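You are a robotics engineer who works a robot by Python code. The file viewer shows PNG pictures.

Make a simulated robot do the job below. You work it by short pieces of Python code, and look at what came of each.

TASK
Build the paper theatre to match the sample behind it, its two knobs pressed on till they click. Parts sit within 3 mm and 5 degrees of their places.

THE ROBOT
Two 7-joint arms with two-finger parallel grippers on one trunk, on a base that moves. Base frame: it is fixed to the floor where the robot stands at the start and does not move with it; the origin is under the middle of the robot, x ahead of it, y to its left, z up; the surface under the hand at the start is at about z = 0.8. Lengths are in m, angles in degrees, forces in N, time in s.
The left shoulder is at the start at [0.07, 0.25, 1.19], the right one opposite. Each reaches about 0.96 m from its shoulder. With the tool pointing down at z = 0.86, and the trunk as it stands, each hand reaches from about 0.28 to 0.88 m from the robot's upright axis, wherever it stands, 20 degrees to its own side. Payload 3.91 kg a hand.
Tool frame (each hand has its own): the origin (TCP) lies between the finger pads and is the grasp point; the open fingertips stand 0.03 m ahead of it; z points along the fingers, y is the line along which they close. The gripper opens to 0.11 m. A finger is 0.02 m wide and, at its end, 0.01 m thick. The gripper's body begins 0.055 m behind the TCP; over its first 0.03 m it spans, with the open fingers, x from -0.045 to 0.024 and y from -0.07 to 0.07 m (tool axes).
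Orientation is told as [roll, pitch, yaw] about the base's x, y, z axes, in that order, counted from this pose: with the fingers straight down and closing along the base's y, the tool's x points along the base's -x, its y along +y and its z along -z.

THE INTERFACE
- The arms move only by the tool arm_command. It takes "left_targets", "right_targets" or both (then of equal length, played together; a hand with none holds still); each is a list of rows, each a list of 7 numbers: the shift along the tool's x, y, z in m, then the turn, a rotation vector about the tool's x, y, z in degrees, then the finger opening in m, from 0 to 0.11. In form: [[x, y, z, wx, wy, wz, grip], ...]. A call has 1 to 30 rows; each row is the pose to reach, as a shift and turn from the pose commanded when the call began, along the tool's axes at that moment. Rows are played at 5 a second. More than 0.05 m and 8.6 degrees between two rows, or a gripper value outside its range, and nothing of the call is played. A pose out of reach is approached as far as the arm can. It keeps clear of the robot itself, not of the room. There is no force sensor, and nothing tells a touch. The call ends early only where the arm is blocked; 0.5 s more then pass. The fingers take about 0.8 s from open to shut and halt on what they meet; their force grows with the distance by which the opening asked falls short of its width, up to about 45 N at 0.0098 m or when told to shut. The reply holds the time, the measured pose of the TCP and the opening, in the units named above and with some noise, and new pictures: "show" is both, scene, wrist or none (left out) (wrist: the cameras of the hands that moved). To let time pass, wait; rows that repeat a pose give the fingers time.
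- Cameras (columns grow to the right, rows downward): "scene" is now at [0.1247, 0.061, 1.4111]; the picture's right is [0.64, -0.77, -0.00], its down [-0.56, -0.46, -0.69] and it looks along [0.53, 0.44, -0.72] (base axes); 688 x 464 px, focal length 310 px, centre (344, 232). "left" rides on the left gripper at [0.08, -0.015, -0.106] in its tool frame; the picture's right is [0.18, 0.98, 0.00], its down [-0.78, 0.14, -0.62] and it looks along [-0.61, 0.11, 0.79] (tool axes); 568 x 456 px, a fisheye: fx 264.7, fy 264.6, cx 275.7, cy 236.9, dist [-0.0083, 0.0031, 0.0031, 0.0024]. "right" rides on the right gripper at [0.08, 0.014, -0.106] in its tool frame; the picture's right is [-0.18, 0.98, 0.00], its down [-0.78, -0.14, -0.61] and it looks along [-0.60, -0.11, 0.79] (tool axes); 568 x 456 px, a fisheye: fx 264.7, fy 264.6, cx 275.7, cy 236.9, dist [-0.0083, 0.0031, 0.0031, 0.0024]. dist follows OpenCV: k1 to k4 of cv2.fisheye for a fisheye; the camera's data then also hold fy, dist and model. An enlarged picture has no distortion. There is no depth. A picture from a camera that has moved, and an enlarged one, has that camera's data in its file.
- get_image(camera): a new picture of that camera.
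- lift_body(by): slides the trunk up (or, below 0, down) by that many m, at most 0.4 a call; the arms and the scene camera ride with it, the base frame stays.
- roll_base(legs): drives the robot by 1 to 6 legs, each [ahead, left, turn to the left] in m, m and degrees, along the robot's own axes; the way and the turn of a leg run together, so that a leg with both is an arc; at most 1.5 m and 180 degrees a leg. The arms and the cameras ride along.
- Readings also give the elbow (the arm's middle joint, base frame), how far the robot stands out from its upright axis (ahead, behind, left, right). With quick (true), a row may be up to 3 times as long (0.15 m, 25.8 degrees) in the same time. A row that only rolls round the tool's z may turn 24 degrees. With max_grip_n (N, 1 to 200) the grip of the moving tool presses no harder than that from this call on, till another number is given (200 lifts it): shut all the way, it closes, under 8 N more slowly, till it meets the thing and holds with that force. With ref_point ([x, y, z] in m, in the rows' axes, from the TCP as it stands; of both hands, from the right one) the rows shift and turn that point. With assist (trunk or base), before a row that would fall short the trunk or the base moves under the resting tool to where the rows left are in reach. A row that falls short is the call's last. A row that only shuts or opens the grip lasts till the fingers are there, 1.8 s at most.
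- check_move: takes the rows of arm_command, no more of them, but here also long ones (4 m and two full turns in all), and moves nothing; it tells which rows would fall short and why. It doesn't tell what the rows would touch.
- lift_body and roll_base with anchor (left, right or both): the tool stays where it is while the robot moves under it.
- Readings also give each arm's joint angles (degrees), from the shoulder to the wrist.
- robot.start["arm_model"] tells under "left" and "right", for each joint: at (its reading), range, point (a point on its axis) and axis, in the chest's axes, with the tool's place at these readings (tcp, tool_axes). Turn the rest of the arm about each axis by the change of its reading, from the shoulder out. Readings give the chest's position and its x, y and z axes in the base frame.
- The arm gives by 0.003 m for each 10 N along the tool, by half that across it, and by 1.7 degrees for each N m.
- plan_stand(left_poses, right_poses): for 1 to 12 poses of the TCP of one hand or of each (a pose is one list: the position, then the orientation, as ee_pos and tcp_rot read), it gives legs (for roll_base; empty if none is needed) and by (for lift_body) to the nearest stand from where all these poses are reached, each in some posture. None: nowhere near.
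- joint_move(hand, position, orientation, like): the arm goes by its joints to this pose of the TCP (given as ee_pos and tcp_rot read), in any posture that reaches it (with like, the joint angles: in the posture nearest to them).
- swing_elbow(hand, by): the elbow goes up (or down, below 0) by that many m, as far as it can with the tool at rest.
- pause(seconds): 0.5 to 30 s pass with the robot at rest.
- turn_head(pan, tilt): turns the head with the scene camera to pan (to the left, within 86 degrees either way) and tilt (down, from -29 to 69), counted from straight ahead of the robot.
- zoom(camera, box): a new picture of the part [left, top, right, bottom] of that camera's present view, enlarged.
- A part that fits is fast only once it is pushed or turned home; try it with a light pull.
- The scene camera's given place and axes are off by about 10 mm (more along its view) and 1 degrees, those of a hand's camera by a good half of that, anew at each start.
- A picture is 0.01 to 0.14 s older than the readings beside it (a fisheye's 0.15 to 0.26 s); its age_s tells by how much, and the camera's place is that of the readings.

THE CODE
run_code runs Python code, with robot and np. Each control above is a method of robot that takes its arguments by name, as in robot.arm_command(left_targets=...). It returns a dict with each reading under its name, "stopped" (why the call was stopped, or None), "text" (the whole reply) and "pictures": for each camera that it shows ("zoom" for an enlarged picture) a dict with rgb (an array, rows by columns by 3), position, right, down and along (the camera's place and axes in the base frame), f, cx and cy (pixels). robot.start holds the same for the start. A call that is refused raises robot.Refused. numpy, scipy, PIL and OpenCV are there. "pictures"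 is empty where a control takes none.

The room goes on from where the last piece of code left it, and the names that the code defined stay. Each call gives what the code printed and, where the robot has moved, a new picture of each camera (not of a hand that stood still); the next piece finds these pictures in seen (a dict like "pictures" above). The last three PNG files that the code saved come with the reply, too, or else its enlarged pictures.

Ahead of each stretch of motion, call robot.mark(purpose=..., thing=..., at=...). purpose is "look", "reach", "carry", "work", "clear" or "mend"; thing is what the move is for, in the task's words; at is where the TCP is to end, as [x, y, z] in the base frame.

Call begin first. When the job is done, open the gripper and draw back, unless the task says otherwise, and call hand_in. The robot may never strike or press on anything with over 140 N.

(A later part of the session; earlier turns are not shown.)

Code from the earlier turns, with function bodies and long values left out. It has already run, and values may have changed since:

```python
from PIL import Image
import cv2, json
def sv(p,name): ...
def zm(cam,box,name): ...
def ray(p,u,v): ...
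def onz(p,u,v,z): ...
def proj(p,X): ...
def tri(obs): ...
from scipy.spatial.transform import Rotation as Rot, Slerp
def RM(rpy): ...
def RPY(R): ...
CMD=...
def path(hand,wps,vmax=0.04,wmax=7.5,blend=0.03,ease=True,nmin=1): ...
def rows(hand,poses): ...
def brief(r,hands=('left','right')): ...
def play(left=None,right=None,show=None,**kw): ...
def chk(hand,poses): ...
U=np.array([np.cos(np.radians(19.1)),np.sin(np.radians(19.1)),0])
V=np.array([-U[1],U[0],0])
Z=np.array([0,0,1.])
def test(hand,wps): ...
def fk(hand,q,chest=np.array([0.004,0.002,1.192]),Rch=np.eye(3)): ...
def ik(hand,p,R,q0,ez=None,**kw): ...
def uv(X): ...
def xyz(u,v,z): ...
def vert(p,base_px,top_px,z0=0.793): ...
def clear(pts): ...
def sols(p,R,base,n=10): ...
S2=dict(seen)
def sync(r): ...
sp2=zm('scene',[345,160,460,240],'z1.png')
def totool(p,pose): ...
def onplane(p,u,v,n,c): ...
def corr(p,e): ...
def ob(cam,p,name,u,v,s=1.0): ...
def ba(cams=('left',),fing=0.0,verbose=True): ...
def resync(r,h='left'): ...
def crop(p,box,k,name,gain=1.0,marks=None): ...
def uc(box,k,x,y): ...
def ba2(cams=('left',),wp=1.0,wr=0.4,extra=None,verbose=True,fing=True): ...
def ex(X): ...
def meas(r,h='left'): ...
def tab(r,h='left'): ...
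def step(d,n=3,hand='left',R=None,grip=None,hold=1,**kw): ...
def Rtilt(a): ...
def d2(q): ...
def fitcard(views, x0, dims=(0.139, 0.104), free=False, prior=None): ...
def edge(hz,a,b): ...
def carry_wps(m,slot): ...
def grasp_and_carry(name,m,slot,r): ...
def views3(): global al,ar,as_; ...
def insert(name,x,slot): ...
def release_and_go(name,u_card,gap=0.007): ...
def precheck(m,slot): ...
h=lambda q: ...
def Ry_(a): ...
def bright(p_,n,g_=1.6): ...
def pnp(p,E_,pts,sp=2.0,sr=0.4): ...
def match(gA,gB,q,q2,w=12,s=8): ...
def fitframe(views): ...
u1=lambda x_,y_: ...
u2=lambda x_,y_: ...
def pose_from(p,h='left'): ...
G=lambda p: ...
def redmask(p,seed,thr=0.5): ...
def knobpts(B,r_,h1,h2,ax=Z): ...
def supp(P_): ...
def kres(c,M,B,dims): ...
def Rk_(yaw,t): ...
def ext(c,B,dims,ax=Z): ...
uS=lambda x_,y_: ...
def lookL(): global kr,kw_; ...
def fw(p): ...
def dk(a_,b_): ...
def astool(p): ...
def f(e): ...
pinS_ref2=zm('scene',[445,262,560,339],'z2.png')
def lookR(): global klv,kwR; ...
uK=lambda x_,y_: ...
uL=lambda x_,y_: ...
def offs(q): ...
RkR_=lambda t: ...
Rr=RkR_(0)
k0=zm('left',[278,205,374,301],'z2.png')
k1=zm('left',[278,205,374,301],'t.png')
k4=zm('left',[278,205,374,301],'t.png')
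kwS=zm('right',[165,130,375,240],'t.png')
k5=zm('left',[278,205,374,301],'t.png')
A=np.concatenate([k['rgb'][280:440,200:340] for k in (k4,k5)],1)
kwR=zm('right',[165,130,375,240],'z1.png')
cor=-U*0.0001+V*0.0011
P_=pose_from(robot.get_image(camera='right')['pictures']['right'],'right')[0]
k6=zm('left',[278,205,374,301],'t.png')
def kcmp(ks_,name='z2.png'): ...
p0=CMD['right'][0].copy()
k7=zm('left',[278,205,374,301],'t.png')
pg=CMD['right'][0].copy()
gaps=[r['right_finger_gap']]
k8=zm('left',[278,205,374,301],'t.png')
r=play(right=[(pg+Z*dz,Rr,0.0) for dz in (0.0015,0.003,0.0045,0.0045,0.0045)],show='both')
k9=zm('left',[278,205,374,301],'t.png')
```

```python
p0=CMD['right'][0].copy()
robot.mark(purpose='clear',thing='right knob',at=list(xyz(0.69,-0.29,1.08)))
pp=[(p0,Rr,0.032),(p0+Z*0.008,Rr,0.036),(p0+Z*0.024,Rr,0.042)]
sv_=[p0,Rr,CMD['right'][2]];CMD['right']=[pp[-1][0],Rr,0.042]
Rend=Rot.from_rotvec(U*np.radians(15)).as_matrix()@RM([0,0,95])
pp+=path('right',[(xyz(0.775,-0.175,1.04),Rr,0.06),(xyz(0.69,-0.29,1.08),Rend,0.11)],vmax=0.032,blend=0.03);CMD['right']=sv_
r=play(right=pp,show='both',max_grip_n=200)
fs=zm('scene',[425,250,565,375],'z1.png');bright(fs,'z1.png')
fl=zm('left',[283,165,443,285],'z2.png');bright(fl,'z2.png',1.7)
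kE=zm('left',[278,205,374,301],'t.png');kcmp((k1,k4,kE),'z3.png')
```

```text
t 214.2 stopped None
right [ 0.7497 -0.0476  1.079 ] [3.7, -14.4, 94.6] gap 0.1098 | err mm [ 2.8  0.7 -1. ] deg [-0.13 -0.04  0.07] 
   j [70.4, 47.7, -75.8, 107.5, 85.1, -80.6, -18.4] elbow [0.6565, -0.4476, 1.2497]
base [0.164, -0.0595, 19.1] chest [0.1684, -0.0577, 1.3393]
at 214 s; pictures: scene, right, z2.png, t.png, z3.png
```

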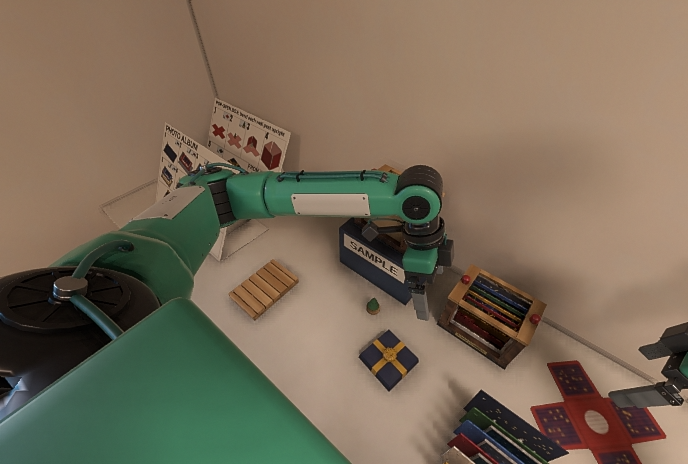

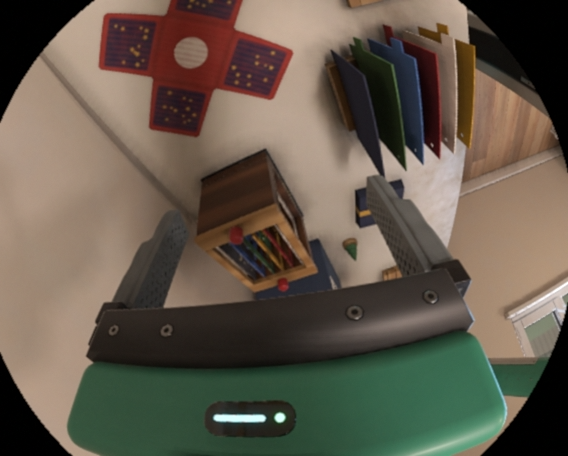

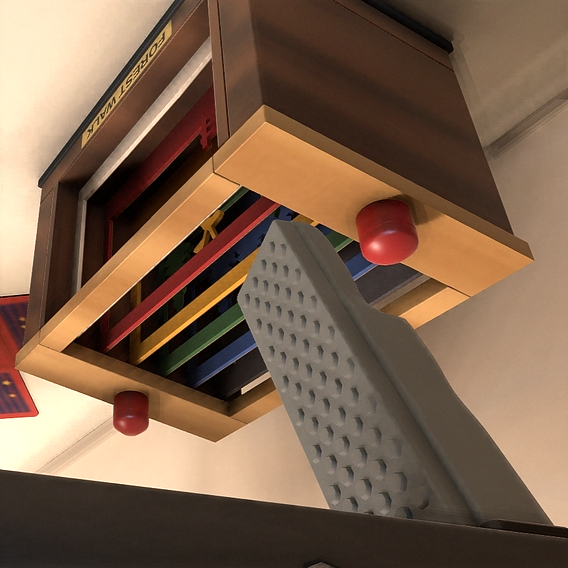

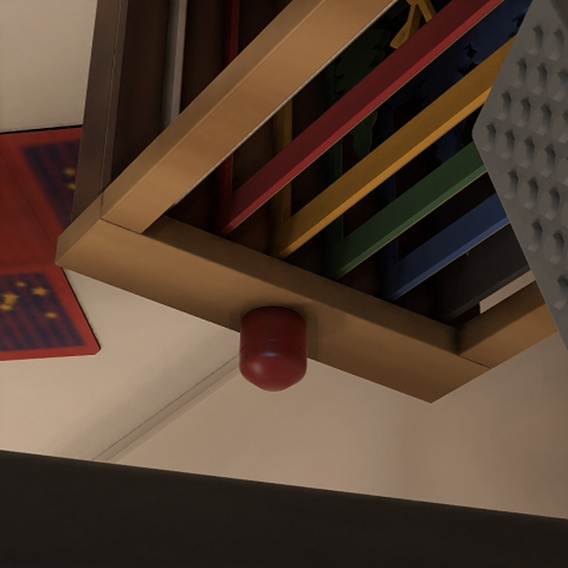

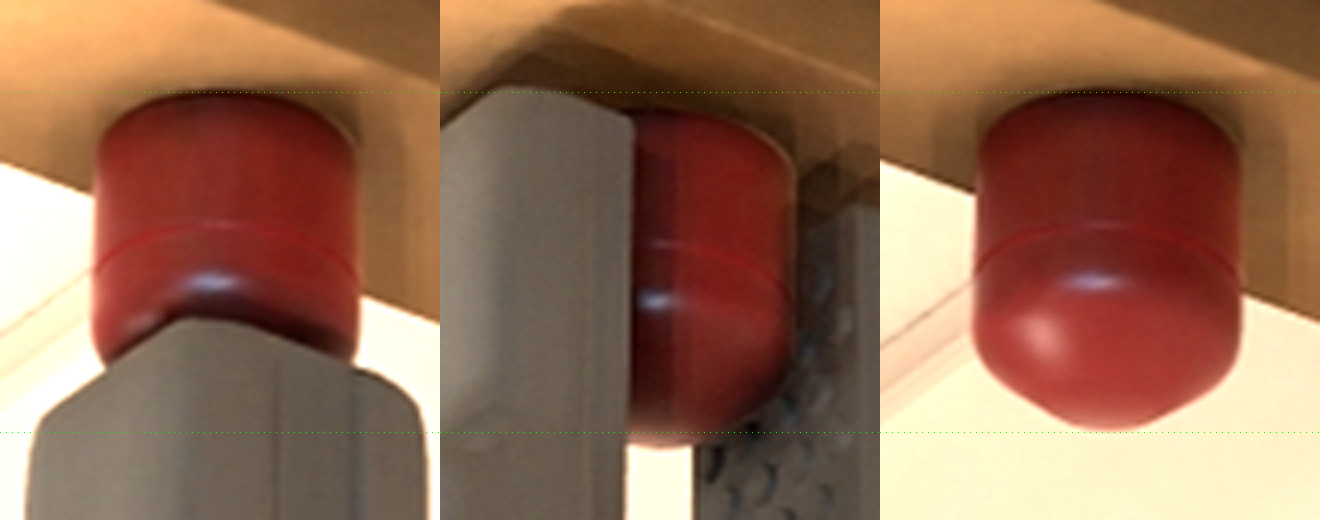

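```python
fS=zm('scene',[445,262,560,339],'t.png')
sh=np.array(match(G(pinS_ref2),G(fS),(217,50),(217,50))[0])-(217,50)
print('left knob moved since its test, px',(np.array(match(G(pinS_ref2),G(fS),(128,108),np.array((128,108))+sh,w=30)[0])-(128,108)-sh).round(2))
kL=zm('left',[355,160,451,256],'t.png');bright(kL,'z2.png',1.7)
A=np.concatenate([np.clip(fs['rgb']*1.6,0,255).astype(np.uint8),np.clip(sp2['rgb']*1.4,0,255).astype(np.uint8)],0);Image.fromarray(A).save('z1.png')
now=robot.get_image(camera='scene')['pictures']['scene']
for n,q in dict(gift=(388,360),tree=(373,305),cross=(595,425),album=(490,430),sample=(370,255),sheet1=(180,205),sheet2=(235,125),theatre=(445,322),rack=(240,300)).items():
    q2,sc_=match(G(S2['scene']),G(now),q,q,w=9,s=6);print(n,np.round(np.array(q2)-q,1),round(float(sc_),2))
kR_=zm('right',[215,205,311,301],'z3.png');bright(kR_,'z3.png',1.4)
```

```text
left knob moved since its test, px [-0.12 -0.04]
gift [-0.5 -0.3] 0.9
tree [-0.3 -0.2] 0.92
cross [-0.  -0.1] 0.94
album [-0.1 -0.1] 0.93
sample [-0.2 -0.1] 0.91
sheet1 [-5 -6] 0.27
sheet2 [-5.1 -4.5] 0.32
theatre [ 0.  -0.1] 0.83
rack [-4  6] 0.76
at 214 s; pictures: z2.png, z1.png, z3.png
```

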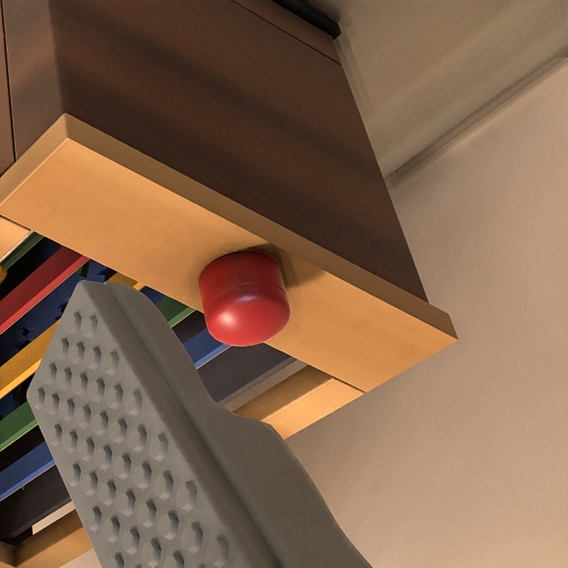

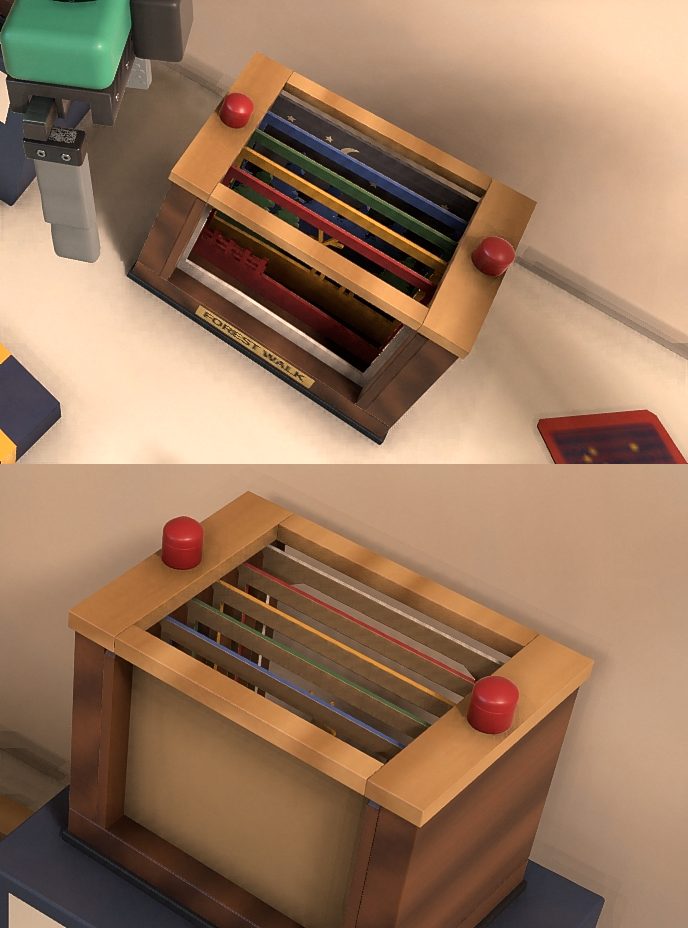

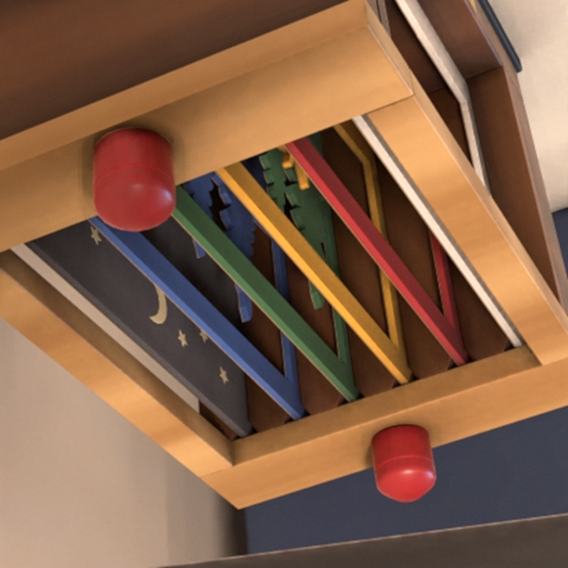

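Request:
hand_in()

```text
Handed in.
```

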